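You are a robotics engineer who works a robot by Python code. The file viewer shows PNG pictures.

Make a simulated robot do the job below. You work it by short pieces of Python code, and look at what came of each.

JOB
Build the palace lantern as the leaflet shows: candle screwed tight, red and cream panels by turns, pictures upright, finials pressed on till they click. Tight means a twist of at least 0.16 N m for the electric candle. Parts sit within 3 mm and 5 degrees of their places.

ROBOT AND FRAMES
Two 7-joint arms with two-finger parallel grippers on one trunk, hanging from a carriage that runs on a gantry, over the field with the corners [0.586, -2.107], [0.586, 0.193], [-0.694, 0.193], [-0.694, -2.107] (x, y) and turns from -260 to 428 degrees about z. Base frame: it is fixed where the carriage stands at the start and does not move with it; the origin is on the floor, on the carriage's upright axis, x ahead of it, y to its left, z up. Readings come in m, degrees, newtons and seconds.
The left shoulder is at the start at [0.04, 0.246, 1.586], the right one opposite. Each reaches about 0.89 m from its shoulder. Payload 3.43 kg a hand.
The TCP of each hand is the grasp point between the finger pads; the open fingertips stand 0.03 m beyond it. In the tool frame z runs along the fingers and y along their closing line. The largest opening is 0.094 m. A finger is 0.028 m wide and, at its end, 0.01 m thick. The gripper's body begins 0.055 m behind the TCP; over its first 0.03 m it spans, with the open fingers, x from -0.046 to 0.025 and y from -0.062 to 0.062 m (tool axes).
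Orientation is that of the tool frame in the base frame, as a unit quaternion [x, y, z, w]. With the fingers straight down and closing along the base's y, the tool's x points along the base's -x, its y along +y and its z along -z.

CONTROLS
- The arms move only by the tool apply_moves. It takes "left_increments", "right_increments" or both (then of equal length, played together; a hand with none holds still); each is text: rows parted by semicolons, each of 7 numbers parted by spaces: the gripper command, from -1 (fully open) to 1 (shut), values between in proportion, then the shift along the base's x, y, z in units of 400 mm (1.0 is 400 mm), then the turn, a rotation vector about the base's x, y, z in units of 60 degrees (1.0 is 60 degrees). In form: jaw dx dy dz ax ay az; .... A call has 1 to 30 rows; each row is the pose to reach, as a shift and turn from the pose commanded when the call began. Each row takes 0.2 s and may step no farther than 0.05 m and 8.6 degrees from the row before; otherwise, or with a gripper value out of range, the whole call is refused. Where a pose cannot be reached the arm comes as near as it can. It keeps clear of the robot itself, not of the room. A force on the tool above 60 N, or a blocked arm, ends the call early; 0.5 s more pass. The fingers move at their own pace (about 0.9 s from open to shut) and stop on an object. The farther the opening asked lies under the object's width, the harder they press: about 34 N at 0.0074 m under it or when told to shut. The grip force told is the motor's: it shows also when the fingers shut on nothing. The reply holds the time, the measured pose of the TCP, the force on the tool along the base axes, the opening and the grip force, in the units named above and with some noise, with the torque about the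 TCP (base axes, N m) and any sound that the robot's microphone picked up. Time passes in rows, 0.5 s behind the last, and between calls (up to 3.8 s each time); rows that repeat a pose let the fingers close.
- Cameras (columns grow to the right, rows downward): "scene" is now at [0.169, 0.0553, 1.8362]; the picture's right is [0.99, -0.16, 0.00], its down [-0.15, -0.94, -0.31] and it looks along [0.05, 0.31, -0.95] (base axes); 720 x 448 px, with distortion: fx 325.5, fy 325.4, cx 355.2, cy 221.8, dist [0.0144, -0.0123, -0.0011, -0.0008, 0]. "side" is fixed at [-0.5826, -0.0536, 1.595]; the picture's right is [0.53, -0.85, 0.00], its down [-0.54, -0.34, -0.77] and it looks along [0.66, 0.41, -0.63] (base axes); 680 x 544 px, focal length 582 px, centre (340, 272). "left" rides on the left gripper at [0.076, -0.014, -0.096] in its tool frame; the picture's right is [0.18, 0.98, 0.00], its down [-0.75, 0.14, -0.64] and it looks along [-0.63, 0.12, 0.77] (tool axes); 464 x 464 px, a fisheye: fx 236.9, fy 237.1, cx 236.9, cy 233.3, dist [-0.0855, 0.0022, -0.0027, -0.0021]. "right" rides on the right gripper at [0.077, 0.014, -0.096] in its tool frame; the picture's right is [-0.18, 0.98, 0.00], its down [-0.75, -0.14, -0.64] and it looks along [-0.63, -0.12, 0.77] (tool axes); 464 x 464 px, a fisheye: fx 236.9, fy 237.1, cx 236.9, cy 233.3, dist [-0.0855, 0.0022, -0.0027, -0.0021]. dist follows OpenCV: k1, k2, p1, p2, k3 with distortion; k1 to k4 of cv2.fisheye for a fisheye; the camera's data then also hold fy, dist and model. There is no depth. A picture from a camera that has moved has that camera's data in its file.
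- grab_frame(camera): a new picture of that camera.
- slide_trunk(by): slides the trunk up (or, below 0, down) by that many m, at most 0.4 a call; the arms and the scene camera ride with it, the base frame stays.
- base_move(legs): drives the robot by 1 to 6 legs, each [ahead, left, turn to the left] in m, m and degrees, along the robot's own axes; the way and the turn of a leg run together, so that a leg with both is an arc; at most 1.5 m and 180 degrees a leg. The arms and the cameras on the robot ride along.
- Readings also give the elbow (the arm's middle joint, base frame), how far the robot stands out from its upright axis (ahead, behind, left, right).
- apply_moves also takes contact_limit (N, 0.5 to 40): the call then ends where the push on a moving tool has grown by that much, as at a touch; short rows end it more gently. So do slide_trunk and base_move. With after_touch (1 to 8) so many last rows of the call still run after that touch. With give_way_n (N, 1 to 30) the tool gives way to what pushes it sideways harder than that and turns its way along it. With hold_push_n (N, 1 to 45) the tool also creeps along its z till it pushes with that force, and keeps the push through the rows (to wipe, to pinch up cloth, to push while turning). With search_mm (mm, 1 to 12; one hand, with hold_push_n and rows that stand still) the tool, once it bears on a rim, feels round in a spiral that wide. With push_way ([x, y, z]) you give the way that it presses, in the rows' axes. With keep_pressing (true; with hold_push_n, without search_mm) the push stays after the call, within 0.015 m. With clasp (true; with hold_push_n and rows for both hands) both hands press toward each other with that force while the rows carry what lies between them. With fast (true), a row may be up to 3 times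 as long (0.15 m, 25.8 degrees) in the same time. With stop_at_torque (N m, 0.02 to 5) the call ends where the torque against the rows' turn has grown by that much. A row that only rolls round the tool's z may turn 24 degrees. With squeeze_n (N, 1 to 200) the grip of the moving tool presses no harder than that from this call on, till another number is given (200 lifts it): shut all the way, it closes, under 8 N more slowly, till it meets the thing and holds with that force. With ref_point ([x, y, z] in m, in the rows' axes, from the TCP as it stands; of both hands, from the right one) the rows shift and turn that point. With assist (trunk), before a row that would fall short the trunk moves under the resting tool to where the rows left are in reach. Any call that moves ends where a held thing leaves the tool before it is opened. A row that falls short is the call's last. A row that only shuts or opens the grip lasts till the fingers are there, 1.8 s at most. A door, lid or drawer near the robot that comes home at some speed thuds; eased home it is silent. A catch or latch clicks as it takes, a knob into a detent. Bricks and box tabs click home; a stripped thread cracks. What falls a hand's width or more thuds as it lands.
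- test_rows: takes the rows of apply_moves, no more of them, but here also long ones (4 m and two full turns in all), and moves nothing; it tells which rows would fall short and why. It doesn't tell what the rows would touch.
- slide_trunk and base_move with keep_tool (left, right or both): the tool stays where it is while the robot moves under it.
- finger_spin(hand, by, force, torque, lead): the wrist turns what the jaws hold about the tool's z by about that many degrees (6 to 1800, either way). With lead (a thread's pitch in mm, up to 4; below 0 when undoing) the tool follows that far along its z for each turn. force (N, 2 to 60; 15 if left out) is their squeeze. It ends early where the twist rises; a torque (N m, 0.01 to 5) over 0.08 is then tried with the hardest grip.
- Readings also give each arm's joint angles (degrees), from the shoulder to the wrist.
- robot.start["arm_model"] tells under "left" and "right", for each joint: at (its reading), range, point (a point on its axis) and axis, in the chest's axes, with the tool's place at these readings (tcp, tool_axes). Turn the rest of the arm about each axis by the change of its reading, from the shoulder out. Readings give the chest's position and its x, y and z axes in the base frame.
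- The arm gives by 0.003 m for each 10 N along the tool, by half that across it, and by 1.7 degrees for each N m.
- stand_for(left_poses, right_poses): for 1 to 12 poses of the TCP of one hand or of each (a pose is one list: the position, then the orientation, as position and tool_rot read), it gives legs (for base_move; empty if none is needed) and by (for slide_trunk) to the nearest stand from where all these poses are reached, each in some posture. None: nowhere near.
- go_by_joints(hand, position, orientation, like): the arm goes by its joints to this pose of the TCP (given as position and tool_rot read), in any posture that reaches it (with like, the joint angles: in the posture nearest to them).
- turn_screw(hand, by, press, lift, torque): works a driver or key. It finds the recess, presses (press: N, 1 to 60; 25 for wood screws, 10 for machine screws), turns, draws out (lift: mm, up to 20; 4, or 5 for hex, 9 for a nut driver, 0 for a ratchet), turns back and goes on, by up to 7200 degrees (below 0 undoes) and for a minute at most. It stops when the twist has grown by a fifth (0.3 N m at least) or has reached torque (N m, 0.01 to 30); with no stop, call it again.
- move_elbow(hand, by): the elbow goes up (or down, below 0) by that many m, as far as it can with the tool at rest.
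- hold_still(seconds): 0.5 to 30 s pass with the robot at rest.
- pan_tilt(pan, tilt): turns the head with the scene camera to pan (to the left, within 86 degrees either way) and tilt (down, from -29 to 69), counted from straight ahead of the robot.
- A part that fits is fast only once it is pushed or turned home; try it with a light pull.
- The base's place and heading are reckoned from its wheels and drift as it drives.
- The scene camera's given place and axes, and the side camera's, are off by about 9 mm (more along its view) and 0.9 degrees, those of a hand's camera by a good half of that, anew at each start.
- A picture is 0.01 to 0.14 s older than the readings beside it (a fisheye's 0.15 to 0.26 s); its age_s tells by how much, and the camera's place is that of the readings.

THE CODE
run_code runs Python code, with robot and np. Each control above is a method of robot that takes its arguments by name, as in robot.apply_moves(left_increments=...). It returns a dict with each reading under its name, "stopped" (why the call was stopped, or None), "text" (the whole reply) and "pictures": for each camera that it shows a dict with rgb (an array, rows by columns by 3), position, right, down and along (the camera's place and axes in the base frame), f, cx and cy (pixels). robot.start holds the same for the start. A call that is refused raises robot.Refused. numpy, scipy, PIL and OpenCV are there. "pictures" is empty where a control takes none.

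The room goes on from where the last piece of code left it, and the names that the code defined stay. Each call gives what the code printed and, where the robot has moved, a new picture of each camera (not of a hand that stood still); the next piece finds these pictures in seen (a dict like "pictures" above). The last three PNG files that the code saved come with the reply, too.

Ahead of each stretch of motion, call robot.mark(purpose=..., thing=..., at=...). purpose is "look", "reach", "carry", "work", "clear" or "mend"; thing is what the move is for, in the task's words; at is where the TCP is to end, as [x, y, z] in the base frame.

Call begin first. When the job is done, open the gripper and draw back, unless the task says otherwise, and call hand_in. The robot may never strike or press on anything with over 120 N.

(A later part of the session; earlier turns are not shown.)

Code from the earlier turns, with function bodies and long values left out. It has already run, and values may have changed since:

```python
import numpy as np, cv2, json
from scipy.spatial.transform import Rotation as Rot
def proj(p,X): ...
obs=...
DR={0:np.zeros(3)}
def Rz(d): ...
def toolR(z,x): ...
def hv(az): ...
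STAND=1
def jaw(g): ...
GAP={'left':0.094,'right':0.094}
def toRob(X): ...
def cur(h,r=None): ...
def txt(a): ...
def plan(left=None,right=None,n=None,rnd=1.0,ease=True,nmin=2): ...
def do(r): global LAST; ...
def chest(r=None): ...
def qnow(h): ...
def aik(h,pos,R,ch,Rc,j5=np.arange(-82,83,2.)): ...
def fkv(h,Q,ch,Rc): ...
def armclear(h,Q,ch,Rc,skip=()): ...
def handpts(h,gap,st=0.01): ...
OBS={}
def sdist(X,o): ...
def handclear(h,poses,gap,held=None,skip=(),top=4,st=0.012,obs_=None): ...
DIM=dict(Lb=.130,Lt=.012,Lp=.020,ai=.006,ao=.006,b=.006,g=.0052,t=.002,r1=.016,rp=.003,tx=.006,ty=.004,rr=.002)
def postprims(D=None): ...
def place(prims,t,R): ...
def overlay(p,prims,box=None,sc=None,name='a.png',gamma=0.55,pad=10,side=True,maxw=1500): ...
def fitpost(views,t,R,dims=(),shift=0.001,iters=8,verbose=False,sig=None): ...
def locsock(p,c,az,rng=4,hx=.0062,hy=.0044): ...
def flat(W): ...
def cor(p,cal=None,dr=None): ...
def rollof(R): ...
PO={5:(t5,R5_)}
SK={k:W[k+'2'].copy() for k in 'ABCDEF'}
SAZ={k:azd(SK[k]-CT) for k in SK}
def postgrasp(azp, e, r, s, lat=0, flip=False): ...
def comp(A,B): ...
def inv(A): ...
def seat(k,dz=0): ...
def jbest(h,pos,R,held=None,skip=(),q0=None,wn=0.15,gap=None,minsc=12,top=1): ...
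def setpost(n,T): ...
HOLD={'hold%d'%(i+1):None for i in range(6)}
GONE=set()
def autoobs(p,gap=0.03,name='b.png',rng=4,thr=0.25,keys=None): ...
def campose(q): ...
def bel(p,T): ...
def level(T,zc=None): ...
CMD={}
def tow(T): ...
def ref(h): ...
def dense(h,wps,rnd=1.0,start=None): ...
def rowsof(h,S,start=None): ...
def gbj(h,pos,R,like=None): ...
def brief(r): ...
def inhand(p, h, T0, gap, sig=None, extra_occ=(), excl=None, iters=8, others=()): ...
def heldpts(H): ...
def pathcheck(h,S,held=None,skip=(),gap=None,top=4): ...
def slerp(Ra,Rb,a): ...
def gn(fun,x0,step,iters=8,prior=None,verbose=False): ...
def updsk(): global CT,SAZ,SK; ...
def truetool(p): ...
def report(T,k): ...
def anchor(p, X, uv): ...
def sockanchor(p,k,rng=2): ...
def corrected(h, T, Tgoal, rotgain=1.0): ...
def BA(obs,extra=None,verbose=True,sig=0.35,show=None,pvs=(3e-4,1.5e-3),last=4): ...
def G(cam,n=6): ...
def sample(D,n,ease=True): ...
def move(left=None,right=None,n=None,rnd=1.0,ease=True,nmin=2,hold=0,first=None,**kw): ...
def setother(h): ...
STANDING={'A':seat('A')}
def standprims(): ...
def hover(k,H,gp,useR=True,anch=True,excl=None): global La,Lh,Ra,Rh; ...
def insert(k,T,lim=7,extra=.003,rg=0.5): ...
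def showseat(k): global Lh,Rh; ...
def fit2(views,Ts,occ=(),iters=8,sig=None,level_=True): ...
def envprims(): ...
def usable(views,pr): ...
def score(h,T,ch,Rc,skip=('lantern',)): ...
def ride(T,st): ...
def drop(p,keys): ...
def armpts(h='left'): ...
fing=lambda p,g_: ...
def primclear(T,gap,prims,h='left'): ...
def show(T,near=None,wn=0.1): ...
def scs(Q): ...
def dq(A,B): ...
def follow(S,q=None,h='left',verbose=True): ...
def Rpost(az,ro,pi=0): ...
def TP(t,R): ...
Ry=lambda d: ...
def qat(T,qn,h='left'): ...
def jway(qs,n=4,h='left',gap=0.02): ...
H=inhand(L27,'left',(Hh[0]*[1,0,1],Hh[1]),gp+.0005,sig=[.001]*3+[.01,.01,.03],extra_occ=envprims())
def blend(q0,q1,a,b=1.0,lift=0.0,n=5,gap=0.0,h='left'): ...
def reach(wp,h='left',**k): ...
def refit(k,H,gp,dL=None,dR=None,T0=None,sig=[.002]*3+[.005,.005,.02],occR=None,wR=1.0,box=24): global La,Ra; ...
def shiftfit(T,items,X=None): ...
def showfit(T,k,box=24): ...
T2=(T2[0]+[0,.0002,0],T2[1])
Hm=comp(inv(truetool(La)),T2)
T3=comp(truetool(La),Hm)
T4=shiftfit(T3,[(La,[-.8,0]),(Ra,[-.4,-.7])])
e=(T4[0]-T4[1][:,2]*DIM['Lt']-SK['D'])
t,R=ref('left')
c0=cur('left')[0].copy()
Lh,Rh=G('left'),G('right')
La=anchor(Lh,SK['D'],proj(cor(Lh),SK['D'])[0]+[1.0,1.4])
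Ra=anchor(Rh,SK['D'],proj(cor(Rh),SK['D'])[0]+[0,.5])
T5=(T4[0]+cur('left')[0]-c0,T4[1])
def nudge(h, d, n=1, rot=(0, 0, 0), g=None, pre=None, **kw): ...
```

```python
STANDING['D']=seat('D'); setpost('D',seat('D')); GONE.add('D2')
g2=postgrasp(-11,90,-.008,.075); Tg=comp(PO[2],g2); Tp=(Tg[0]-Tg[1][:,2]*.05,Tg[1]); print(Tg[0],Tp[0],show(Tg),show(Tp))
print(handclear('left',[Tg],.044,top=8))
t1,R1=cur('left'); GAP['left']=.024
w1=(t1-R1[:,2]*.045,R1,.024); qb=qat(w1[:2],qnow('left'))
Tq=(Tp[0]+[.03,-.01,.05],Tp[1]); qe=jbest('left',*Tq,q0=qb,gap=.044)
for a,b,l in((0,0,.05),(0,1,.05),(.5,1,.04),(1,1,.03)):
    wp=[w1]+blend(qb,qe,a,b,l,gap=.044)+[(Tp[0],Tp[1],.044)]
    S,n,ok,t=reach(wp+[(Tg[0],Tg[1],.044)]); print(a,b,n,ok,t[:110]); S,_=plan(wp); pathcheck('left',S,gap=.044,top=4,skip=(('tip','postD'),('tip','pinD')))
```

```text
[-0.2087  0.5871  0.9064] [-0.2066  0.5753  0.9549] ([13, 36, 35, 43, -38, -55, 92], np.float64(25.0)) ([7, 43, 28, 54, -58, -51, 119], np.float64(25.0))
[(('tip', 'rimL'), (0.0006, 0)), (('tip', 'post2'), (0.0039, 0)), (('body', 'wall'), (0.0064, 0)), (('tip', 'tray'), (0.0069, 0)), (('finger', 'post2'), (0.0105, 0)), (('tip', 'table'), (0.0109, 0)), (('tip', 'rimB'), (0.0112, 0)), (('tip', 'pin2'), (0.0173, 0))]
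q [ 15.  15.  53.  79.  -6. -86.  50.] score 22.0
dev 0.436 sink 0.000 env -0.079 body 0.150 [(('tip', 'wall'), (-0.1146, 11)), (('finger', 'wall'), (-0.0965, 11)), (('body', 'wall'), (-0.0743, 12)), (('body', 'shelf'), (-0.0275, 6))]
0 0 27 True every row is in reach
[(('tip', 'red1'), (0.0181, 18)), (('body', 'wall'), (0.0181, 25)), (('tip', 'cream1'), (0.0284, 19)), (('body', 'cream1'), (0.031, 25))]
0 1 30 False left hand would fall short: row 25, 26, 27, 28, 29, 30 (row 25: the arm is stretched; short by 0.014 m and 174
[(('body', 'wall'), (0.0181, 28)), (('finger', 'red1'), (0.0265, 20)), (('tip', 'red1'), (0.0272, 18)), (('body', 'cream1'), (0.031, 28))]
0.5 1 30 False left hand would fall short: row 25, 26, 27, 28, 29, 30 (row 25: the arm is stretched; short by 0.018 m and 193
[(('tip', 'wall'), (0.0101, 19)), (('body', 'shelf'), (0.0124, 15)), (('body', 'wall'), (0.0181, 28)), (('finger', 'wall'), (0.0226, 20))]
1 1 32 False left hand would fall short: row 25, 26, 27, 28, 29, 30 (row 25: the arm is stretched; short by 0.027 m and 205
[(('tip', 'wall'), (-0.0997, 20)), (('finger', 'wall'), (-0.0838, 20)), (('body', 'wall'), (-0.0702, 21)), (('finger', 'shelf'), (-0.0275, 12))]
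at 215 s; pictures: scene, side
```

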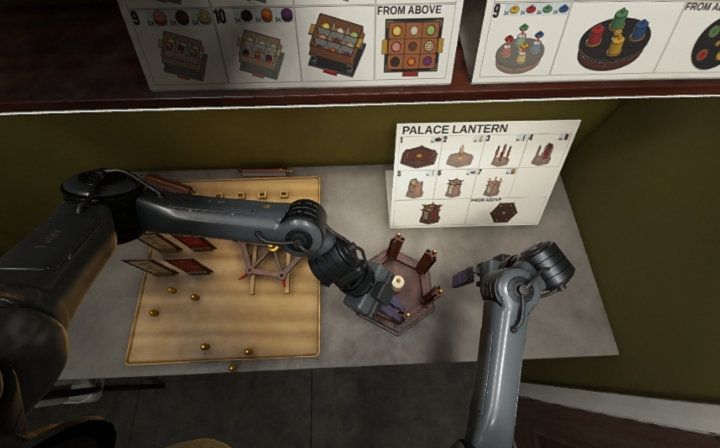

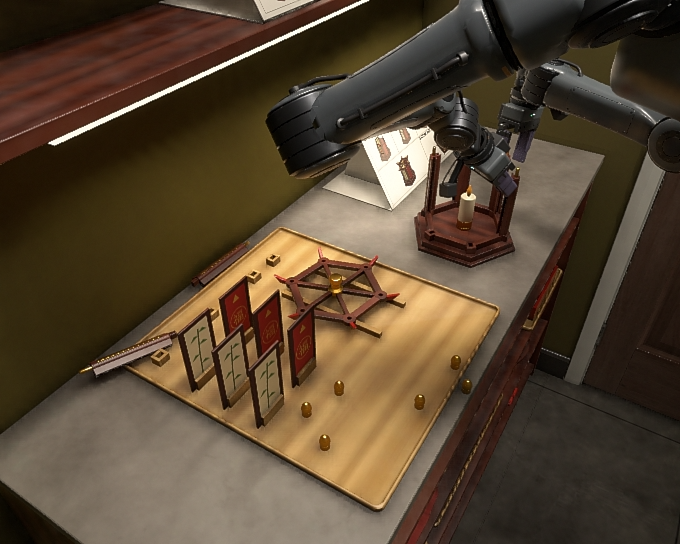

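```python
wp=[w1]+blend(qb,qe,0,0,.07,gap=.044)+[(Tp[0],Tp[1],.044)]
S,n,ok,t=reach(wp); print(n,ok); pathcheck('left',S,gap=.044,top=4,skip=(('tip','postD'),('tip','pinD')))
qq=follow(S,verbose=False)
for t,R,q in list(zip(S['left'][0],S['left'][1].as_matrix(),qq))[::2]:
    Q=aik('left',t,R,*chest()); env,body,mg=armclear('left',Q,*chest(),('lantern',)); P=fkv('left',q[None],*chest())[2][0]
    bad=Q[env<0.005]
    print(t.round(3),q.round().astype(int),'elbow',P[3].round(2),'env',armclear('left',q[None],*chest(),('lantern',))[0].round(3),'nearest bad',(np.abs(bad-q).max(1).min().round() if len(bad) else None))
```

```text
26 True
[(('body', 'wall'), (0.0181, 25)), (('tip', 'red1'), (0.0273, 18)), (('body', 'cream1'), (0.031, 25)), (('tip', 'cream1'), (0.0312, 19))]
[0.38  0.205 1.05 ] [ 46  43 -79 114 -46 -12  47] elbow [-0.06  0.32  1.28] env [0.055] nearest bad 32.0
[0.329 0.238 1.076] [ 51  50 -77 116 -54  -2  37] elbow [-0.09  0.33  1.32] env [0.04] nearest bad 63.0
[0.277 0.271 1.089] [ 58  55 -79 115 -62   8  21] elbow [-0.11  0.34  1.35] env [-0.007] nearest bad 0.0
[0.226 0.304 1.098] [ 64  58 -83 111 -70  14   1] elbow [-0.12  0.34  1.38] env [-0.042] nearest bad 0.0
[0.175 0.337 1.104] [ 70  61 -86 108 -78  15 -20] elbow [-0.13  0.34  1.4 ] env [-0.068] nearest bad 0.0
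[0.124 0.371 1.104] [ 77  63 -94 104 -82  14 -41] elbow [-0.13  0.34  1.42] env [-0.069] nearest bad 0.0
[0.072 0.404 1.099] [  85   65 -104  102  -82   10  -61] elbow [-0.15  0.34  1.44] env [-0.067] nearest bad 0.0
[0.021 0.437 1.088] [  90   68 -111   99  -80    4  -82] elbow [-0.16  0.33  1.45] env [-0.072] nearest bad 0.0
[-0.03   0.47   1.071] [  87   72 -111   95  -76   -3 -105] elbow [-0.18  0.31  1.45] env [-0.071] nearest bad 0.0
[-0.081  0.504  1.051] [  89   76 -117   91  -66   -7 -128] elbow [-0.2   0.3   1.45] env [-0.057] nearest bad 0.0
[-0.132  0.537  1.026] [  90   79 -124   84  -52   -6 -152] elbow [-0.21  0.29  1.45] env [-0.054] nearest bad 0.0
[-0.183  0.567  0.993] [  85   77 -130   73  -36    2 -169] elbow [-0.21  0.29  1.44] env [-0.034] nearest bad 0.0
[-0.206  0.575  0.956] [  76   72 -130   63  -28    8 -168] elbow [-0.19  0.31  1.42] env [-0.011] nearest bad 0.0
at 215 s; pictures: scene, side
```

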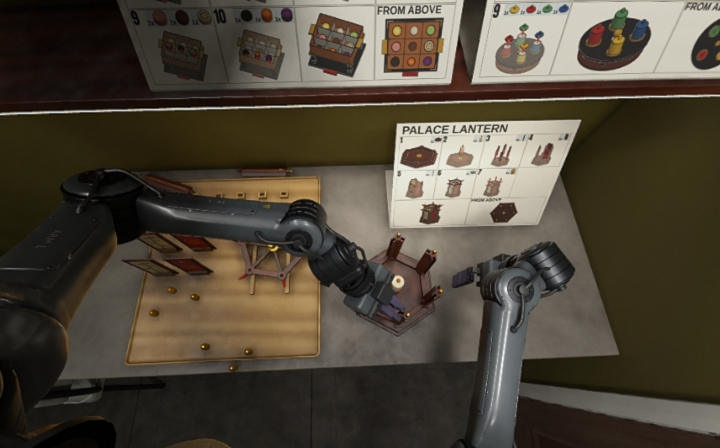

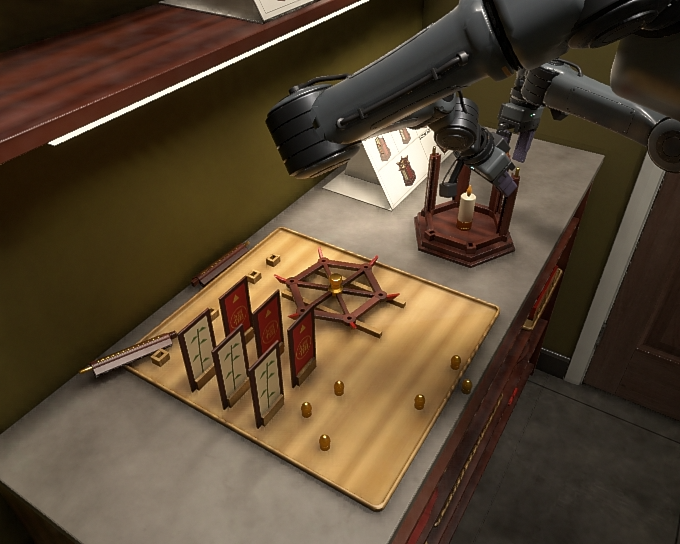

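```python
def fastclear(h,T,Rt,gap,held=None,skip=()):
    P=handpts(h,gap,.03); X=np.concatenate(list(P.values())+([held[::4]] if held is not None else []))
    Y=np.einsum('nij,mj->nmi',Rt,X)+T[:,None]; out=np.full(len(T),9.); lo=Y.min((0,1)); hi=Y.max((0,1))
    for on,o in OBS.items():
        if on in skip: continue
        ext=np.abs(o[1])@o[2]
        if (o[0]-ext>hi+.04).any() or (o[0]+ext<lo-.04).any(): continue
        out=np.minimum(out,sdist(Y.reshape(-1,3),o).reshape(len(T),-1).min(1))
    return out
def pathcost(h,qs,gap,held=None,skip=(),n=8,mg=.03,verbose=False):
    ch,Rc=chest(); Q=np.concatenate([qs[:1]]+[a+(b-a)*np.linspace(0,1,n+1)[1:,None] for a,b in zip(qs[:-1],qs[1:])])
    T,Rt,P,A=fkv(h,Q,ch,Rc); env,body,lim=armclear(h,Q,ch,Rc,('lantern',)); hc=fastclear(h,T,Rt,gap,held,skip)
    Ln=np.linalg.norm(np.diff(T,axis=0),axis=1).sum(); an=Rot.from_matrix(np.einsum('nij,nkj->nik',Rt[1:],Rt[:-1])).magnitude().sum(); dj=sum(np.abs(b-a).max() for a,b in zip(qs[:-1],qs[1:]))
    need=np.minimum(mg,np.minimum(hc[0]+np.arange(len(T))*.006,hc[-1]+np.arange(len(T))[::-1]*.006))
    pen=np.maximum(0,need-hc).max()*60+np.maximum(0,min(.04,env[0],env[-1])-env).max()*40+np.maximum(0,min(.04,body[0],body[-1])-body).max()*20+np.maximum(0,min(8,lim[0],lim[-1])-lim).max()*.05+np.maximum(0,min(0,Q[0,1],Q[-1,1])-Q[:,1]).max()*.05
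    if verbose: print('len %.2f turn %.0f dj %.0f hand %.3f env %.3f body %.3f lim %.0f pen %.2f'%(Ln,np.degrees(an),dj,hc[1:-1].min(),env.min(),body.min(),lim.min(),pen))
    return Ln+.12*an+dj*.002+pen
def via(h,q0,q1,gap,held=None,skip=(),it=25,pop=24,seed=0,mg=.03):
    rs=np.random.RandomState(seed); m=(q0+q1)/2; s=np.full(7,22.); bq,bc=m,pathcost(h,np.array([q0,m,q1]),gap,held,skip,mg=mg)
    for i in range(it):
        C=m+rs.randn(pop,7)*s; c=np.array([pathcost(h,np.array([q0,x,q1]),gap,held,skip,mg=mg) for x in C]); o=np.argsort(c)[:6]
        if c[o[0]]<bc: bq,bc=C[o[0]],c[o[0]]
        s=np.maximum(.6*s+.4*np.sqrt(((C[o]-m)**2).mean(0)),1.5); m=(C[o].sum(0)+bq)/7
    pathcost(h,np.array([q0,bq,q1]),gap,held,skip,verbose=True,mg=mg); T,Rt,P,A=fkv(h,bq[None],*chest()); print('via',bq.round(),T[0].round(3),Rt[0][:,2].round(2)); return bq,(T[0],Rt[0])
import time; tic=time.time()
qm,Tm=via('left',qb,qe,.044); print(time.time()-tic,qb.round(),qe.round())
wp=[w1]+jway([qb,qm,qe],4,gap=.044)+[(Tp[0],Tp[1],.044)]
S,n,ok,t=reach(wp); print(n,ok,t); qq=follow(S)
```

```text
len 0.99 turn 206 dj 138 hand 0.030 env 0.046 body 0.134 lim 20 pen 0.01
via [-24.  14.  12. 124.   4. -60.  57.] [0.056 0.467 1.072] [ 0.03  0.73 -0.69]
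16.83552098274231 [ 49.  45. -80. 117. -46. -11.  49.] [ 15.  15.  53.  79.  -6. -86.  50.]
30 False left hand would fall short: row 26, 27, 28, 29, 30 (row 26: the arm is stretched; short by 0.009 m and 189.0 degrees; another posture of the arm reaches the last pose; with assist the robot looks for a place from which the rows are in reach)
[0.38  0.205 1.051] [ 46  43 -79 114 -46 -12  48] [0.055] [0.182]
[0.385 0.218 1.079] [ 46  45 -76 118 -44 -12  51] [0.054] [0.186]
[0.411 0.228 1.103] [ 44  45 -74 118 -38 -14  53] [0.058] [0.186]
[0.436 0.239 1.127] [ 42  44 -71 119 -32 -17  55] [0.065] [0.186]
[0.458 0.251 1.148] [ 40  42 -69 119 -26 -21  56] [0.074] [0.187]
[0.458 0.275 1.161] [ 39  43 -68 120 -20 -23  59] [0.077] [0.19]
[0.453 0.301 1.173] [ 35  44 -64 121 -16 -26  60] [0.088] [0.191]
[0.449 0.326 1.184] [ 32  44 -61 121 -12 -29  62] [0.095] [0.192]
[0.444 0.352 1.194] [ 30  43 -58 121  -8 -32  64] [0.091] [0.193]
[0.421 0.375 1.192] [ 25  45 -54 122  -4 -35  66] [0.086] [0.191]
[0.391 0.398 1.183] [ 21  47 -51 123   0 -38  68] [0.082] [0.191]
[0.36  0.42  1.175] [ 19  49 -50 123   4 -41  72] [0.077] [0.194]
[0.33  0.442 1.167] [ 15  51 -46 123   6 -44  75] [0.07] [0.2]
[0.298 0.462 1.158] [ 14  53 -45 123   8 -47  81] [0.064] [0.208]
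[0.254 0.465 1.142] [  9  57 -43 124  12 -51  85] [0.071] [0.208]
[0.208 0.466 1.126] [  1  59 -37 126  14 -54  88] [0.079] [0.209]
[0.162 0.466 1.109] [ -6  62 -32 126  14 -56  94] [0.084] [0.217]
[0.116 0.466 1.093] [-18  59 -19 126  10 -58  96] [0.087] [0.227]
[0.07  0.467 1.077] [ 37  82 -82 125   2 -60 137] [0.087] [0.251]
[0.027 0.486 1.068] [-22  71 -12 121 -12 -60 132] [0.072] [0.281]
[-0.013  0.513  1.063] [-24  59   2 115 -24 -60 128] [0.055] [0.286]
[-0.057  0.535  1.057] [-21  55   9 108 -36 -59 131] [0.041] [0.276]
[-0.101  0.552  1.051] [-16  47  18 100 -46 -61 128] [0.019] [0.257]
[-0.135  0.561  1.041] [-10  45  22  91 -56 -60 133] [0.003] [0.253]
[-0.162  0.565  1.029] [ -2  38  32  83 -62 -65 126] [0.011] [0.231]
[-0.171  0.566  1.016] [  4  35  38  74 -68 -67 125] [0.022] [0.224]
[-0.183  0.568  0.994] [  7  38  37  64 -68 -63 124] [0.036] [0.233]
[-0.2    0.573  0.967] [  7  40  33  57 -60 -57 118] [0.056] [0.24]
[-0.206  0.575  0.956] [  7  42  29  54 -58 -52 119] [0.054] [0.246]
[-0.207  0.575  0.955] [  7  43  28  53 -58 -51 120] [0.053] [0.248]
at 215 s; pictures: scene, side
```

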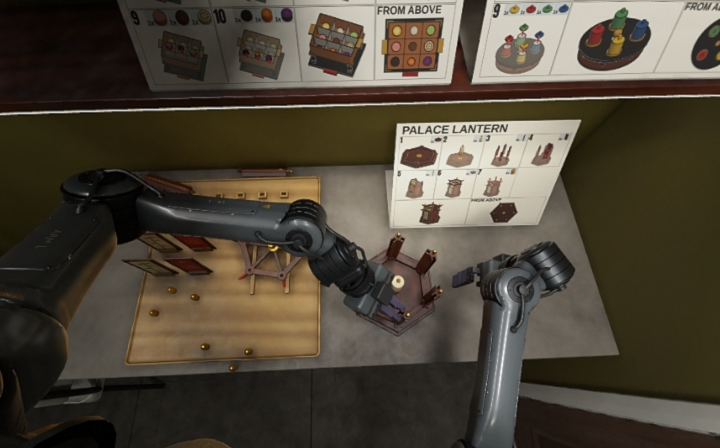

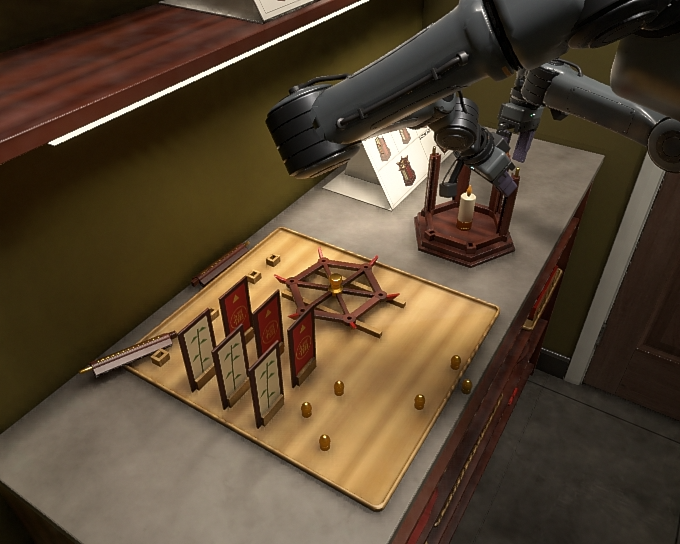

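```python
Rm=toolR([.25,.55,-.8],Tm[1][:,0]); print(Tm[1].round(2), Tp[1].round(2), R1.round(2))
for xr in (Tm[1][:,0],[.3,-1,-.3],[-.3,-1,-.5]):
    Rm=toolR([.25,.5,-.83],xr)
    wp=[w1,(np.array([.27,.27,1.09]),slerp(R1,Rm,.55),.035),(np.array([.14,.37,1.08]),Rm,.044)]
    S,n,ok,t=reach(wp); print(n,ok,t); qq=follow(S,verbose=False); print(qq[-1].round(),armclear('left',np.array(qq),*chest(),('lantern',))[0].min())
    jbest('left',*Tq,q0=qq[-1],gap=.044)
```

```text
[[ 0.52 -0.85  0.03]
 [-0.6  -0.35  0.73]
 [-0.61 -0.4  -0.69]] [[ 0.94 -0.33 -0.04]
 [-0.31 -0.92  0.23]
 [-0.12 -0.21 -0.97]] [[-0.64  0.51  0.58]
 [ 0.38  0.86 -0.34]
 [-0.67  0.   -0.74]]
20 True every row is in reach
[ 36.  79. -73. 135. -32. -53. 165.] 0.05184440899166551
q [ 12.  27.  51.  69. -62. -78. 107.] score 22.0
dev 0.298 sink 0.000 env -0.076 body 0.197 [(('tip', 'wall'), (-0.0821, 10)), (('finger', 'wall'), (-0.0688, 10)), (('body', 'wall'), (-0.0547, 11)), (('body', 'shelf'), (-0.0275, 9))]
19 True every row is in reach
[ 36.  79. -73. 135. -32. -53. 156.] 0.05150026404995692
q [ 12.  27.  51.  69. -62. -78. 107.] score 22.0
dev 0.298 sink 0.000 env -0.076 body 0.197 [(('tip', 'wall'), (-0.0819, 10)), (('finger', 'wall'), (-0.0685, 10)), (('body', 'wall'), (-0.0551, 11)), (('body', 'shelf'), (-0.0275, 7))]
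16 True every row is in reach
[ 21.  77. -57. 135. -34. -54. 121.] 0.05515064694519403
q [ 12.  27.  51.  69. -62. -78. 107.] score 22.0
dev 0.266 sink 0.000 env -0.076 body 0.197 [(('tip', 'wall'), (-0.0678, 10)), (('finger', 'wall'), (-0.0551, 10)), (('body', 'wall'), (-0.0452, 11)), (('body', 'shelf'), (-0.0274, 7))]
at 215 s; pictures: scene, side
```

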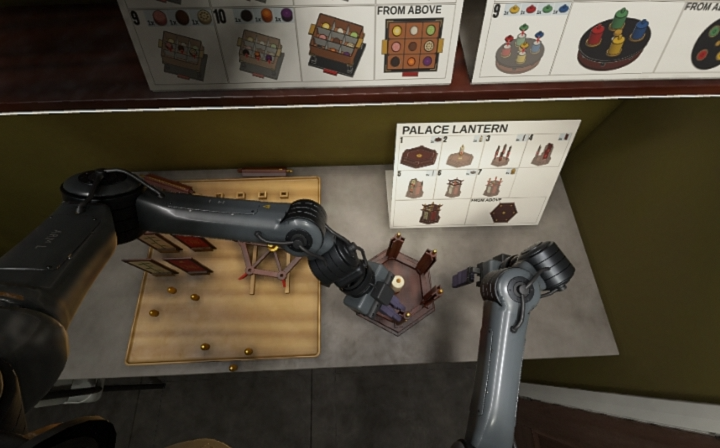

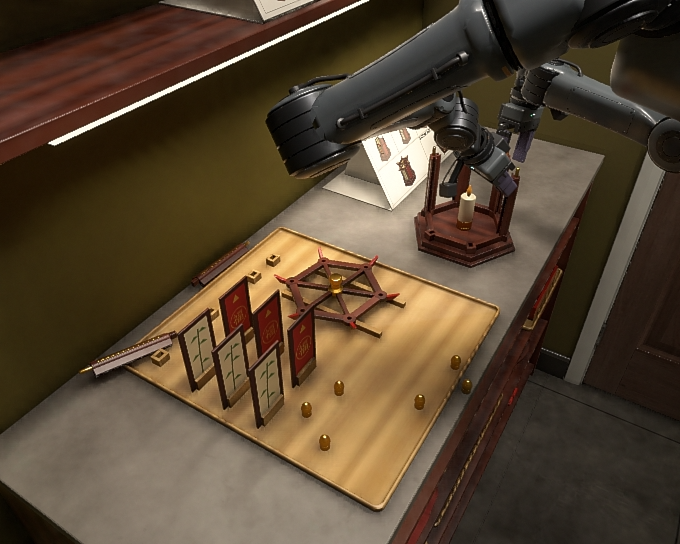

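```python
def dfollow(h,q0,T,R,it=2):
    # T: (N,n,3), R:(N,n,3,3) -> Q (N,n,7), err
    ch,Rc=chest(); N,n=T.shape[:2]; q=np.tile(q0,(N,1)).astype(float); out=[]; err=[]
    for i in range(n):
        for k in range(it):
            t,Rt,P,A=fkv(h,q,ch,Rc); J=np.concatenate([np.cross(A,t[:,None]-P),A*.25],2).transpose(0,2,1)
            e=np.c_[T[:,i]-t,Rot.from_matrix(np.einsum('nij,nkj->nik',R[:,i],Rt)).as_rotvec()*.25]
            dq_=np.einsum('nji,nj->ni',J,np.linalg.solve(J@J.transpose(0,2,1)+1e-4*np.eye(6),e[...,None])[...,0]); q=q+np.degrees(dq_)
        out.append(q.copy()); err.append(np.linalg.norm(e,axis=1))
    return np.stack(out,1),np.stack(err,1)
def cpath(T0,T1,x,n=16):
    # smooth bump on the straight line: x = (dpos1,dpos2,drot1,drot2) cubic Bezier offsets
    s=np.linspace(0,1,n+1)[1:]; b1=3*s*(1-s)**2; b2=3*s*s*(1-s); N=len(x)
    T=T0[0]+(T1[0]-T0[0])*s[:,None]+b1[None,:,None]*x[:,None,0:3]+b2[None,:,None]*x[:,None,3:6]
    Rb=np.array([slerp(T0[1],T1[1],a) for a in s]); rv=b1[None,:,None]*x[:,None,6:9]+b2[None,:,None]*x[:,None,9:12]
    R=Rot.from_rotvec(rv.reshape(-1,3)).as_matrix().reshape(N,n,3,3)@Rb[None]; return T,R
def route(h,T0,T1,q0,gap,held=None,skip=(),mg=.03,it=22,pop=40,n=14,seed=0,x0=None,tail=(),amg=.035,verbose=True):
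    rs=np.random.RandomState(seed); m=np.zeros(12) if x0 is None else x0.copy(); s=np.r_[[.05]*6,[.5]*6]; ch,Rc=chest(); bx,bc=None,1e9
    h0=fastclear(h,np.array([T0[0],T1[0]]),np.array([T0[1],T1[1]]),gap,held,skip); need=np.minimum(mg,np.minimum(h0[0]+np.arange(1,n+1)*.012,h0[1]+np.arange(n)[::-1]*.012))
    def ev(X):
        T,R=cpath(T0,T1,X,n); N=len(X); Tt,Rt=T,R
        if len(tail): Tt=np.concatenate([T,np.tile(np.array([a[0] for a in tail]),(N,1,1))],1); Rt=np.concatenate([R,np.tile(np.array([a[1] for a in tail]),(N,1,1,1))],1)
        Q,err=dfollow(h,q0,Tt,Rt); env,body,lim=[a.reshape(N,-1) for a in armclear(h,Q.reshape(-1,7),ch,Rc,('lantern',))]
        hc=fastclear(h,T.reshape(-1,3),R.reshape(-1,3,3),gap,held,skip).reshape(N,n)
        Ta=np.concatenate([np.tile(T0[0],(N,1,1)),T],1); Ra_=np.concatenate([np.tile(T0[1],(N,1,1,1)),R],1)
        Ln=np.linalg.norm(np.diff(Ta,axis=1),axis=2).sum(1); an=Rot.from_matrix((Ra_[:,1:]@Ra_[:,:-1].transpose(0,1,3,2)).reshape(-1,3,3)).magnitude().reshape(N,n).sum(1)
        dj=np.abs(np.diff(np.concatenate([np.tile(q0,(N,1,1)),Q],1),axis=1)).max(2).sum(1); j2=Q[:,:,1].min(1)
        pen=np.maximum(0,need-hc).max(1)*60+np.maximum(0,amg-env.min(1))*30+np.maximum(0,.02-body.min(1))*8+np.maximum(0,10-lim.min(1))*.04+np.maximum(0,3-j2)*.03+np.maximum(0,err.max(1)-.01)*20
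        return Ln+.2*an+dj*.002+pen,(Ln,np.degrees(an),dj,(hc-need).min(1),env.min(1),body.min(1),lim.min(1),j2,pen),Q
    for i in range(it):
        X=m+rs.randn(pop,12)*s; X[0]=m if bx is None else bx; c=ev(X)[0]; o=np.argsort(c)[:8]
        if c[o[0]]<bc: bx,bc=X[o[0]].copy(),c[o[0]]
        s=np.maximum(.7*s+.3*np.sqrt(((X[o]-m)**2).mean(0)),np.r_[[.004]*6,[.03]*6]); m=X[o].mean(0)
    c,info,Q=ev(bx[None])
    if verbose: print('len %.2f turn %.0f dj %.0f hand %+.3f env %.3f body %.3f lim %.0f j2 %.0f pen %.2f'%tuple(a[0] for a in info),'qend',Q[0,-1].round())
    T,R=cpath(T0,T1,bx[None],8); return [(t,r,gap) for t,r in zip(T[0],R[0])],bx,Q[0]
tic=time.time()
for sd in(0,1):
    rw,bx,Q=route('left',w1[:2],Tq,qb,.044,tail=[Tp,Tg],seed=sd); print(time.time()-tic)
    wp=[w1]+rw+[(Tp[0],Tp[1],.044)]; S,n,ok,t=reach(wp+[(Tg[0],Tg[1],.044)]); print(n,ok,t); print(Q[::2].round())
    if ok: break
```

```text
len 0.67 turn 175 dj 248 hand +0.000 env -0.043 body 0.199 lim 1 j2 48 pen 2.73 qend [  62.   63. -125.   48.  -21.   15. -164.]
9.503403425216675
27 True every row is in reach
[[  50.   48.  -81.  115.  -46.   -6.   41.]
 [  55.   50.  -84.  109.  -53.    4.   19.]
 [  64.   49.  -90.  100.  -64.    9.  -11.]
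 [  72.   49.  -99.   92.  -71.    5.  -45.]
 [  77.   53. -107.   89.  -69.   -4.  -79.]
 [  80.   64. -114.   88.  -59.  -13. -116.]
 [  82.   75. -120.   82.  -45.   -9. -155.]
 [  73.   72. -125.   62.  -29.    8. -169.]]
at 215 s; pictures: scene, side
```

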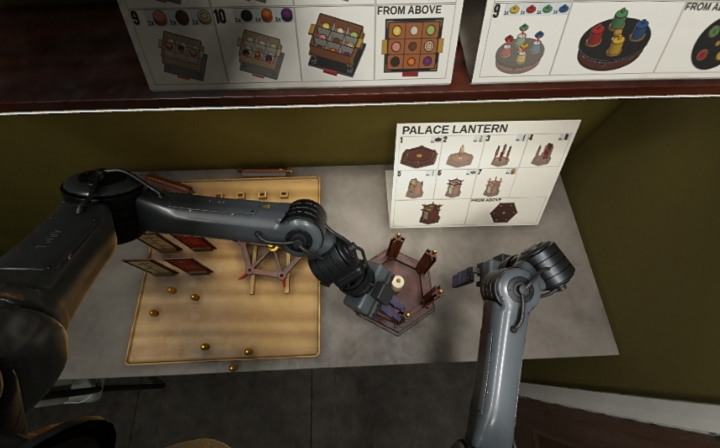

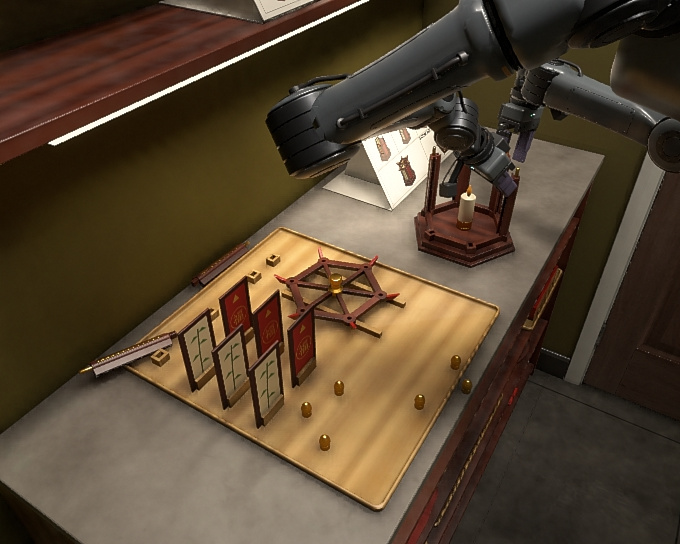

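```python
FLIP=[False]
def cpath(T0,T1,x,n=16):
    s=np.linspace(0,1,n+1)[1:]; b1=3*s*(1-s)**2; b2=3*s*s*(1-s); N=len(x)
    T=T0[0]+(T1[0]-T0[0])*s[:,None]+b1[None,:,None]*x[:,None,0:3]+b2[None,:,None]*x[:,None,3:6]
    w=Rot.from_matrix(T1[1]@T0[1].T).as_rotvec()
    if FLIP[0]: w=w*(1-2*np.pi/np.linalg.norm(w))
    Rb=Rot.from_rotvec(s[:,None]*w).as_matrix()@T0[1]; rv=b1[None,:,None]*x[:,None,6:9]+b2[None,:,None]*x[:,None,9:12]
    R=Rot.from_rotvec(rv.reshape(-1,3)).as_matrix().reshape(N,n,3,3)@Rb[None]; return T,R
FLIP[0]=True
for sd in(0,1,2):
    rw,bx,Q=route('left',w1[:2],Tq,qb,.044,tail=[Tp,Tg],seed=sd,it=30)
    wp=[w1]+rw+[(Tp[0],Tp[1],.044)]; S,n,ok,t=reach(wp+[(Tg[0],Tg[1],.044)]); print(n,ok,t); print(Q[::2].round()); print(np.array([w[0] for w in rw]).round(3))
    if ok: break
FLIP[0]=False
```

```text
len 0.70 turn 221 dj 256 hand +0.000 env -0.004 body 0.252 lim 14 j2 50 pen 1.37 qend [ 18.  53. -11.  36. -50. -25. 132.]
32 False left hand would fall short: row 25 (row 25: the arm is stretched; short by 0.014 m and 219.0 degrees; another posture of the arm reaches the last pose; with assist the robot looks for a place from which the rows are in reach)
[[ 49.  50. -78. 107. -45.  11.  37.]
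 [ 50.  51. -78.  84. -48.  43.  28.]
 [ 49.  51. -78.  65. -52.  65.  32.]
 [ 37.  54. -61.  57. -56.  69.  50.]
 [ 12.  56. -20.  60. -63.  49.  77.]
 [ -8.  56.   9.  71. -61.  21. 112.]
 [-10.  61.  12.  74. -63. -10. 145.]
 [  8.  58.  -4.  53. -58. -27. 145.]]
[[ 0.327  0.299  1.059]
 [ 0.278  0.37   1.057]
 [ 0.221  0.427  1.056]
 [ 0.157  0.472  1.054]
 [ 0.084  0.507  1.05 ]
 [ 0.005  0.533  1.042]
 [-0.082  0.552  1.027]
 [-0.177  0.565  1.005]]
len 0.71 turn 202 dj 209 hand +0.000 env 0.048 body 0.146 lim 24 j2 16 pen 0.13 qend [ 14.  31.  42.  46. -30. -60.  80.]
33 True every row is in reach
[[ 41.  50. -78. 120. -34. -27.  65.]
 [ 30.  49. -73. 119. -17. -56.  90.]
 [ 19.  44. -55. 112. -20. -74. 114.]
 [  7.  35. -30. 105. -22. -84. 122.]
 [  2.  26.  -6. 100. -22. -86. 119.]
 [  3.  18.  19.  94. -27. -86. 110.]
 [ 10.  16.  44.  84. -37. -85.  94.]
 [ 12.  27.  50.  60. -38. -71.  83.]]
[[ 0.344  0.28   1.032]
 [ 0.307  0.345  1.013]
 [ 0.26   0.406  1.004]
 [ 0.199  0.459  1.002]
 [ 0.126  0.504  1.005]
 [ 0.04   0.538  1.008]
 [-0.061  0.559  1.009]
 [-0.177  0.565  1.005]]
at 215 s; pictures: scene, side
```

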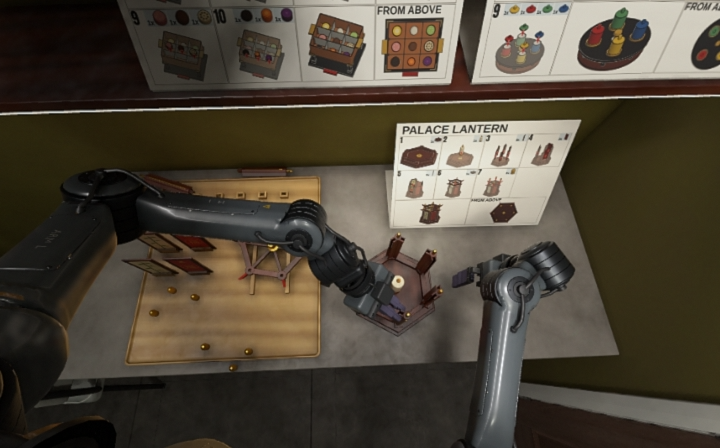

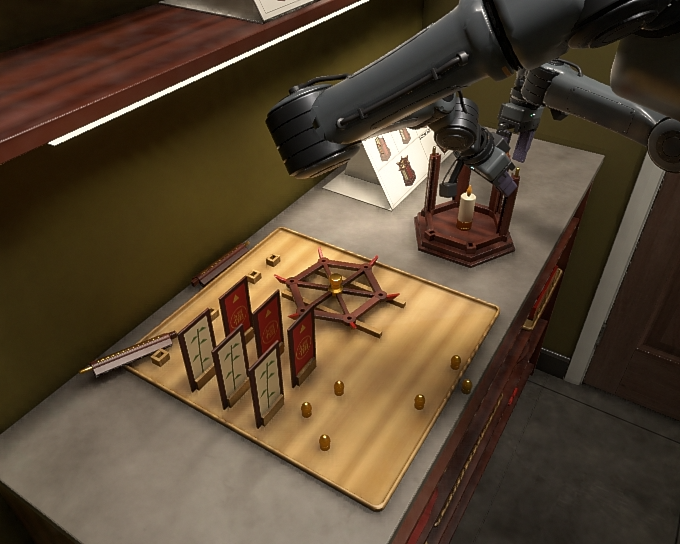

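```python
robot.mark(purpose='reach',thing='post',at=[float(v) for v in toRob(Tg[0])])
S,A=plan([w1]+rw[:4],ease=False); pathcheck('left',S,gap=.04,top=4)
move([w1]+rw[:4],first=.024,ease=False)
rest=rw[4:]+[(Tp[0],Tp[1],.044)]; S,n,ok,t=reach(rest)
Qp,_=dfollow('left',qnow('left'),S['left'][0][None],S['left'][1].as_matrix()[None]); env=armclear('left',Qp[0],*chest(),('lantern',))[0]; print(ok,n,Qp[0,-1].round(),env.min()); pathcheck('left',S,gap=.044)
if ok and env.min()>.025:
    move(rest)
    L28=G('left'); autoobs(L28,.044,keys=list(HOLD)+['cr%d'%i for i in range(1,7)])
    overlay(L28,place(postprims(),*PO[2]),name='a.png',pad=25)
```

```text
[(('tip', 'postD'), (0.0296, 0)), (('tip', 'pinD'), (0.0341, 0)), (('tip', 'postA'), (0.0483, 9)), (('finger', 'postD'), (0.0524, 0))]
t 220.2 stopped: None
  left [0.1994, 0.46, 1.0011] F [0.3, -0.1, 0.5] T [0.03, -0.02, 0.05] gap 0.0432 grip 0.1 q [7.0, 34.2, -30.4, 105.1, -15.7, -83.5, 116.2]
  left joints allow a turn about the tool's z of: [360.0, -170.0] | chest position: [0.2318, -0.0987, 1.4684]
  err mm [ 1.2  0.2 -1.1] deg [-0.46  0.21 -0.25]
True 13 [ 12.  25.  51.  61. -33. -73.  77.] 0.06136147316216643
[(('body', 'wall'), (0.0181, 12)), (('body', 'cream1'), (0.031, 12)), (('tip', 'post2'), (0.0333, 12)), (('finger', 'wall'), (0.0352, 12))]
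t 223.3 stopped: None
  left [-0.2104, 0.573, 0.9559] F [0.1, 0.1, -0.5] T [0.0, 0.01, -0.01] gap 0.0432 grip 0.0 q [11.6, 26.1, 50.6, 61.2, -35.9, -72.1, 80.9]
  left joints allow a turn about the tool's z of: [340.0, -270.0] | chest position: [0.231, -0.0988, 1.4669]
  err mm [-2.4 -2.1  1. ] deg [0.02 0.07 0.4 ]
['hold5 0.18 (-0.0 1.6)', 'hold6 0.11 (1.0 1.4)', 'cr2 0.39 (4.5 -0.5) X', 'cr4 0.90 (-4.5 4.5) X', 'cr5 0.79 (4.5 -0.4) X']
at 223 s; pictures: scene, left, side, b.png, a.png
```

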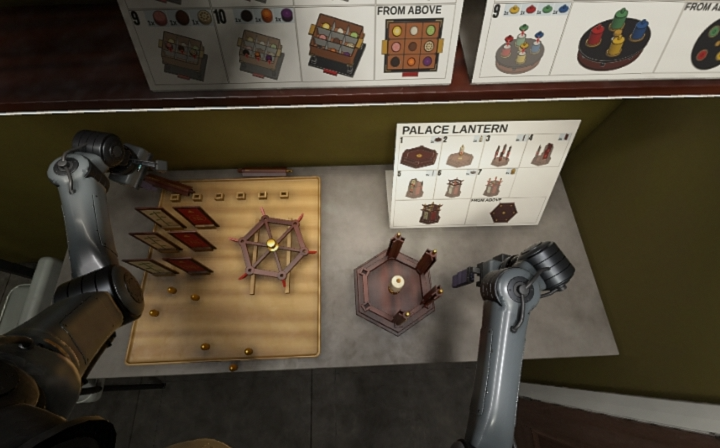

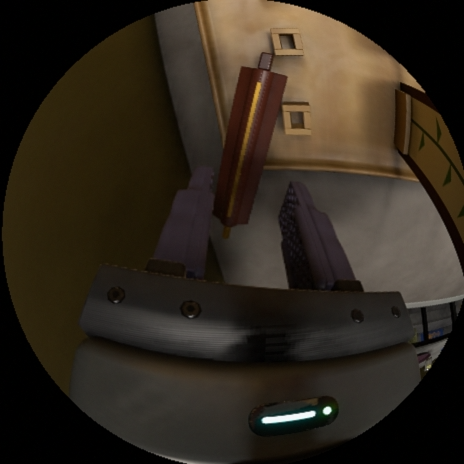

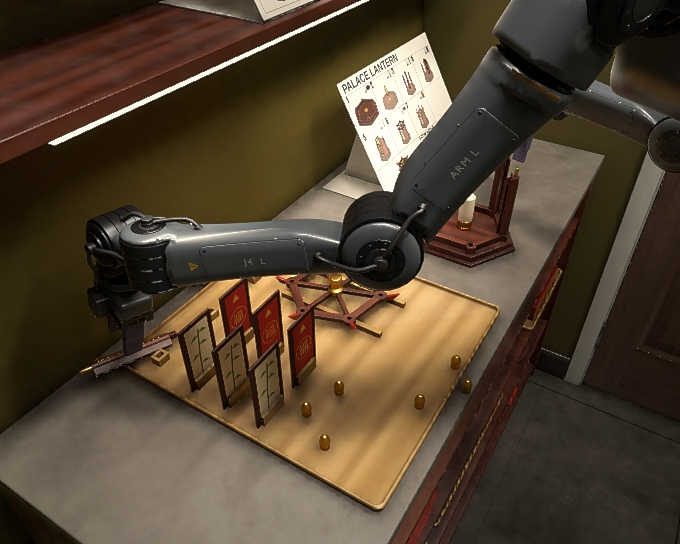

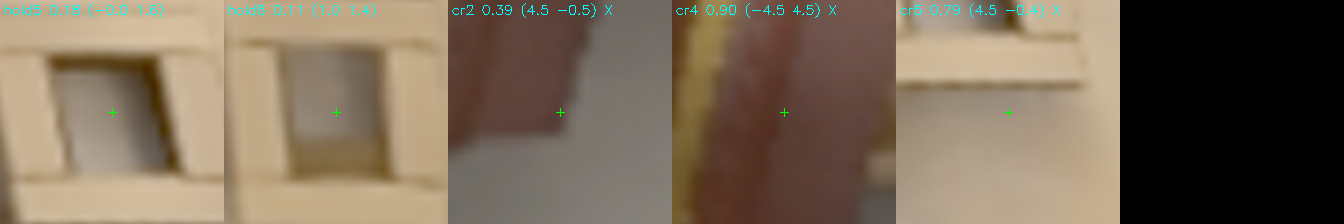

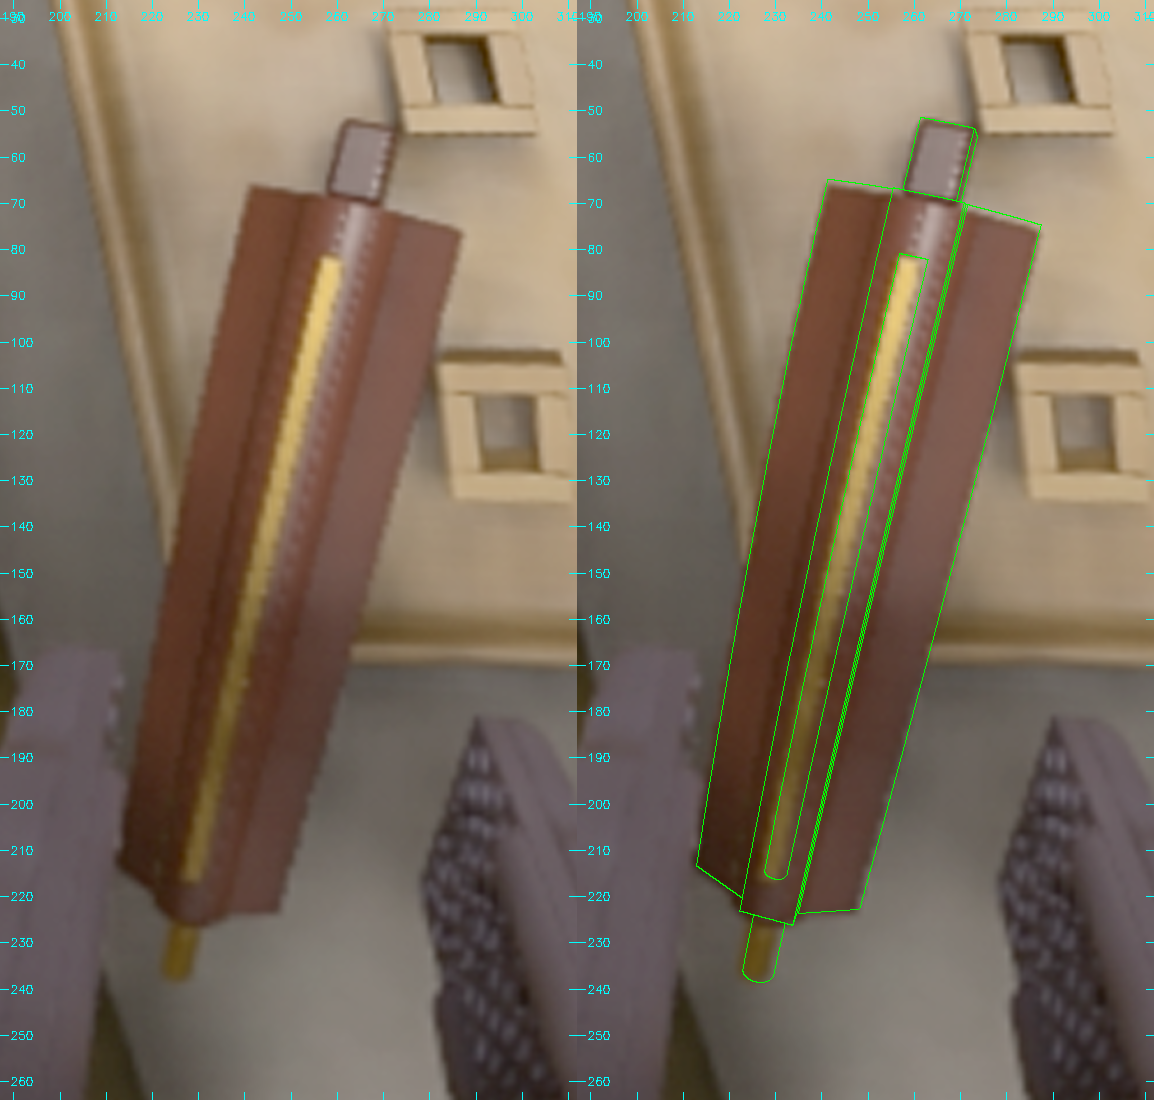

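```python
W=BA(obs,flat,last=1,verbose=False)
tt,RR,_=fitpost([(L28,dict(occ=fing(L28,.044),pad=3,grow=3))],*PO[2],shift=0,sig=[.002,.002,.0006,.02,.01,.02])
PO[2]=(tt,RR); Pb=bel(L28,PO[2]); print(Pb[0],Pb[0]-PO[2][0],rollof(RR)); setpost(2,PO[2])
for k in('rimL','rimB','wall','hold5','tray'): o=OBS[k]; print(k,(o[0]-o[2]).round(4),(o[0]+o[2]).round(4))
sub={k:OBS[k] for k in('rimL','rimB','wall','hold5','hold4','tray','table','cream1')}
cs=[Rz(120)@np.array([DIM['r1'],-DIM['g']/2-DIM['t'],0]),Rz(-120)@np.array([DIM['r1'],DIM['g']/2+DIM['t'],0])]; res=[]
for azp in(-6,-9,-12,-15,-18,-21):
  for s in(.06,.066,.072,.078,.108,.114,.12):
    for ov in(.003,.005,.007):
      for e in(82,90,98):
        r=min(c@hv(azp) for c in cs)-ov-.014*abs(np.cos(np.radians(e))); g=postgrasp(azp,e,r,s); T=comp(PO[2],g)
        hc=handclear('left',[T],.041,top=3,st=.006,obs_=sub); d={}
        m=min((v[0]-(.002 if k[1]=='wall' else 0)) for k,v in hc); res.append((round(min(m,ov*.8),4),azp,s,ov,e,round(r,4),[(k,v[0]) for k,v in hc]))
for r in sorted(res,reverse=True)[:12]: print(r)
```

```text
cost 454 rms 0.0445 dx [0.55 0.02 0.4 ] [-0.19 -0.17 -1.68] sd [0.42 0.1  0.17] [0.1  0.34 0.46] shifts []
[-0.1396  0.5685  0.877 ] [-0.0002 -0.0001  0.    ] -2.7398920634046338
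rimL [-0.222  0.11   0.85 ] [-0.213  0.612  0.869]
rimB [-0.222  0.603  0.85 ] [0.24  0.612 0.869]
wall [-2.     0.652  0.   ] [2.  1.2 3. ]
hold5 [-0.1852  0.5375  0.86  ] [-0.1602  0.5585  0.879 ]
tray [-0.222  0.11   0.8  ] [0.24  0.61  0.862]
(0.0054, -15, 0.108, 0.007, 98, np.float64(-0.016), [(('tip', 'table'), 0.0054), (('body', 'wall'), 0.0079), (('tip', 'rimL'), 0.0125)])
(0.0048, -18, 0.12, 0.007, 98, np.float64(-0.0168), [(('tip', 'table'), 0.0048), (('body', 'wall'), 0.0085), (('tip', 'wall'), 0.0095)])
(0.0047, -21, 0.12, 0.007, 90, np.float64(-0.0156), [(('tip', 'table'), 0.0048), (('body', 'wall'), 0.0067), (('tip', 'wall'), 0.0084)])
(0.0043, -18, 0.108, 0.007, 90, np.float64(-0.0148), [(('tip', 'table'), 0.0052), (('body', 'wall'), 0.0063), (('tip', 'rimL'), 0.0126)])
(0.0041, -18, 0.114, 0.007, 98, np.float64(-0.0168), [(('tip', 'table'), 0.0041), (('body', 'wall'), 0.0104), (('tip', 'wall'), 0.0114)])
(0.0041, -21, 0.114, 0.007, 90, np.float64(-0.0156), [(('tip', 'table'), 0.0041), (('body', 'wall'), 0.0086), (('tip', 'wall'), 0.0103)])
(0.004, -15, 0.114, 0.007, 98, np.float64(-0.016), [(('tip', 'table'), 0.006), (('body', 'wall'), 0.006), (('tip', 'wall'), 0.0117)])
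(0.004, -15, 0.114, 0.005, 98, np.float64(-0.014), [(('body', 'wall'), 0.0067), (('tip', 'table'), 0.0079), (('tip', 'wall'), 0.0124)])
(0.004, -15, 0.108, 0.005, 98, np.float64(-0.014), [(('tip', 'table'), 0.0073), (('body', 'wall'), 0.0086), (('tip', 'rimL'), 0.0127)])
(0.004, -18, 0.12, 0.005, 98, np.float64(-0.0148), [(('tip', 'table'), 0.0067), (('body', 'wall'), 0.0092), (('tip', 'wall'), 0.0103)])
(0.004, -18, 0.114, 0.005, 98, np.float64(-0.0148), [(('tip', 'table'), 0.006), (('body', 'wall'), 0.0111), (('tip', 'wall'), 0.0122)])
(0.004, -18, 0.108, 0.005, 98, np.float64(-0.0148), [(('tip', 'table'), 0.0053), (('tip', 'rimL'), 0.0124), (('body', 'wall'), 0.013)])
at 223 s; pictures: none, as the robot has not moved
```

```python
for azp,s,e,ov in((-13,.104,98,.006),(-15,.106,96,.006),(-17,.106,92,.006),(-9,.066,90,.004),(-7,.062,90,.004),(-11,.102,100,.006)):
    r=min(c@hv(azp) for c in cs)-ov-.014*abs(np.cos(np.radians(e))); g=postgrasp(azp,e,r,s); T=comp(PO[2],g); TE=comp(seat('E'),g)
    print(azp,s,e,[(k,v[0]) for k,v in handclear('left',[T],.041,top=3,st=.006,obs_=sub)],show(T),'\n    E',show(TE),show(comp(seat('E',.03),g))[1],[(k,v[0]) for k,v in handclear('left',[TE,(TE[0]-TE[1][:,2]*.04,TE[1])],.044,top=2)])
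```

```text
-13 0.104 98 [(('body', 'wall'), 0.0066), (('tip', 'table'), 0.0072), (('tip', 'rimL'), 0.0091)] ([9, 37, 30, 47, -30, -48, 93], np.float64(25.0)) 
    E ([-27, 11, -13, 93, -32, 33, -11], np.float64(25.0)) 25.0 [(('cam', 'tray'), 0.0081), (('cam', 'table'), 0.0121)]
-15 0.106 96 [(('tip', 'table'), 0.0065), (('body', 'wall'), 0.0075), (('tip', 'rimL'), 0.0108)] ([10, 35, 36, 46, -30, -48, 87], np.float64(25.0)) 
    E ([-27, 12, -12, 94, -34, 29, -10], np.float64(25.0)) 25.0 [(('cam', 'tray'), 0.0164), (('cam', 'table'), 0.0204)]
-17 0.106 92 [(('tip', 'table'), 0.0061), (('body', 'wall'), 0.0075), (('tip', 'rimL'), 0.0108)] ([11, 37, 37, 40, -36, -44, 88], np.float64(25.0)) 
    E ([-28, 12, -11, 98, -36, 23, -8], np.float64(25.0)) 25.0 [(('cam', 'tray'), 0.0294), (('cam', 'table'), 0.0334)]
-9 0.066 90 [(('tip', 'rimL'), 0.0005), (('tip', 'tray'), 0.0055), (('body', 'wall'), 0.0081)] ([13, 36, 33, 44, -40, -54, 96], np.float64(25.0)) 
    E ([-27, 17, -25, 93, -12, 28, -3], np.float64(25.0)) 25.0 [(('cam', 'tray'), -0.0038), (('cam', 'table'), 0.0002)]
-7 0.062 90 [(('tip', 'rimL'), 0.0018), (('body', 'wall'), 0.0065), (('tip', 'tray'), 0.0066)] ([14, 31, 39, 46, -32, -62, 84], np.float64(24.4)) 
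    E ([-26, 18, -28, 92, -6, 29, 0], np.float64(23.5)) 25.0 [(('cam', 'tray'), -0.0078), (('cam', 'table'), -0.0038)]
-11 0.102 100 [(('body', 'wall'), 0.0056), (('tip', 'rimL'), 0.0074), (('tip', 'table'), 0.0079)] ([8, 38, 24, 47, -30, -49, 99], np.float64(25.0)) 
    E ([-24, 20, -28, 92, -10, 39, 0], np.float64(24.4)) 25.0 [(('cam', 'tray'), -0.0001), (('cam', 'table'), 0.0039)]
at 223 s; pictures: none, as the robot has not moved
```

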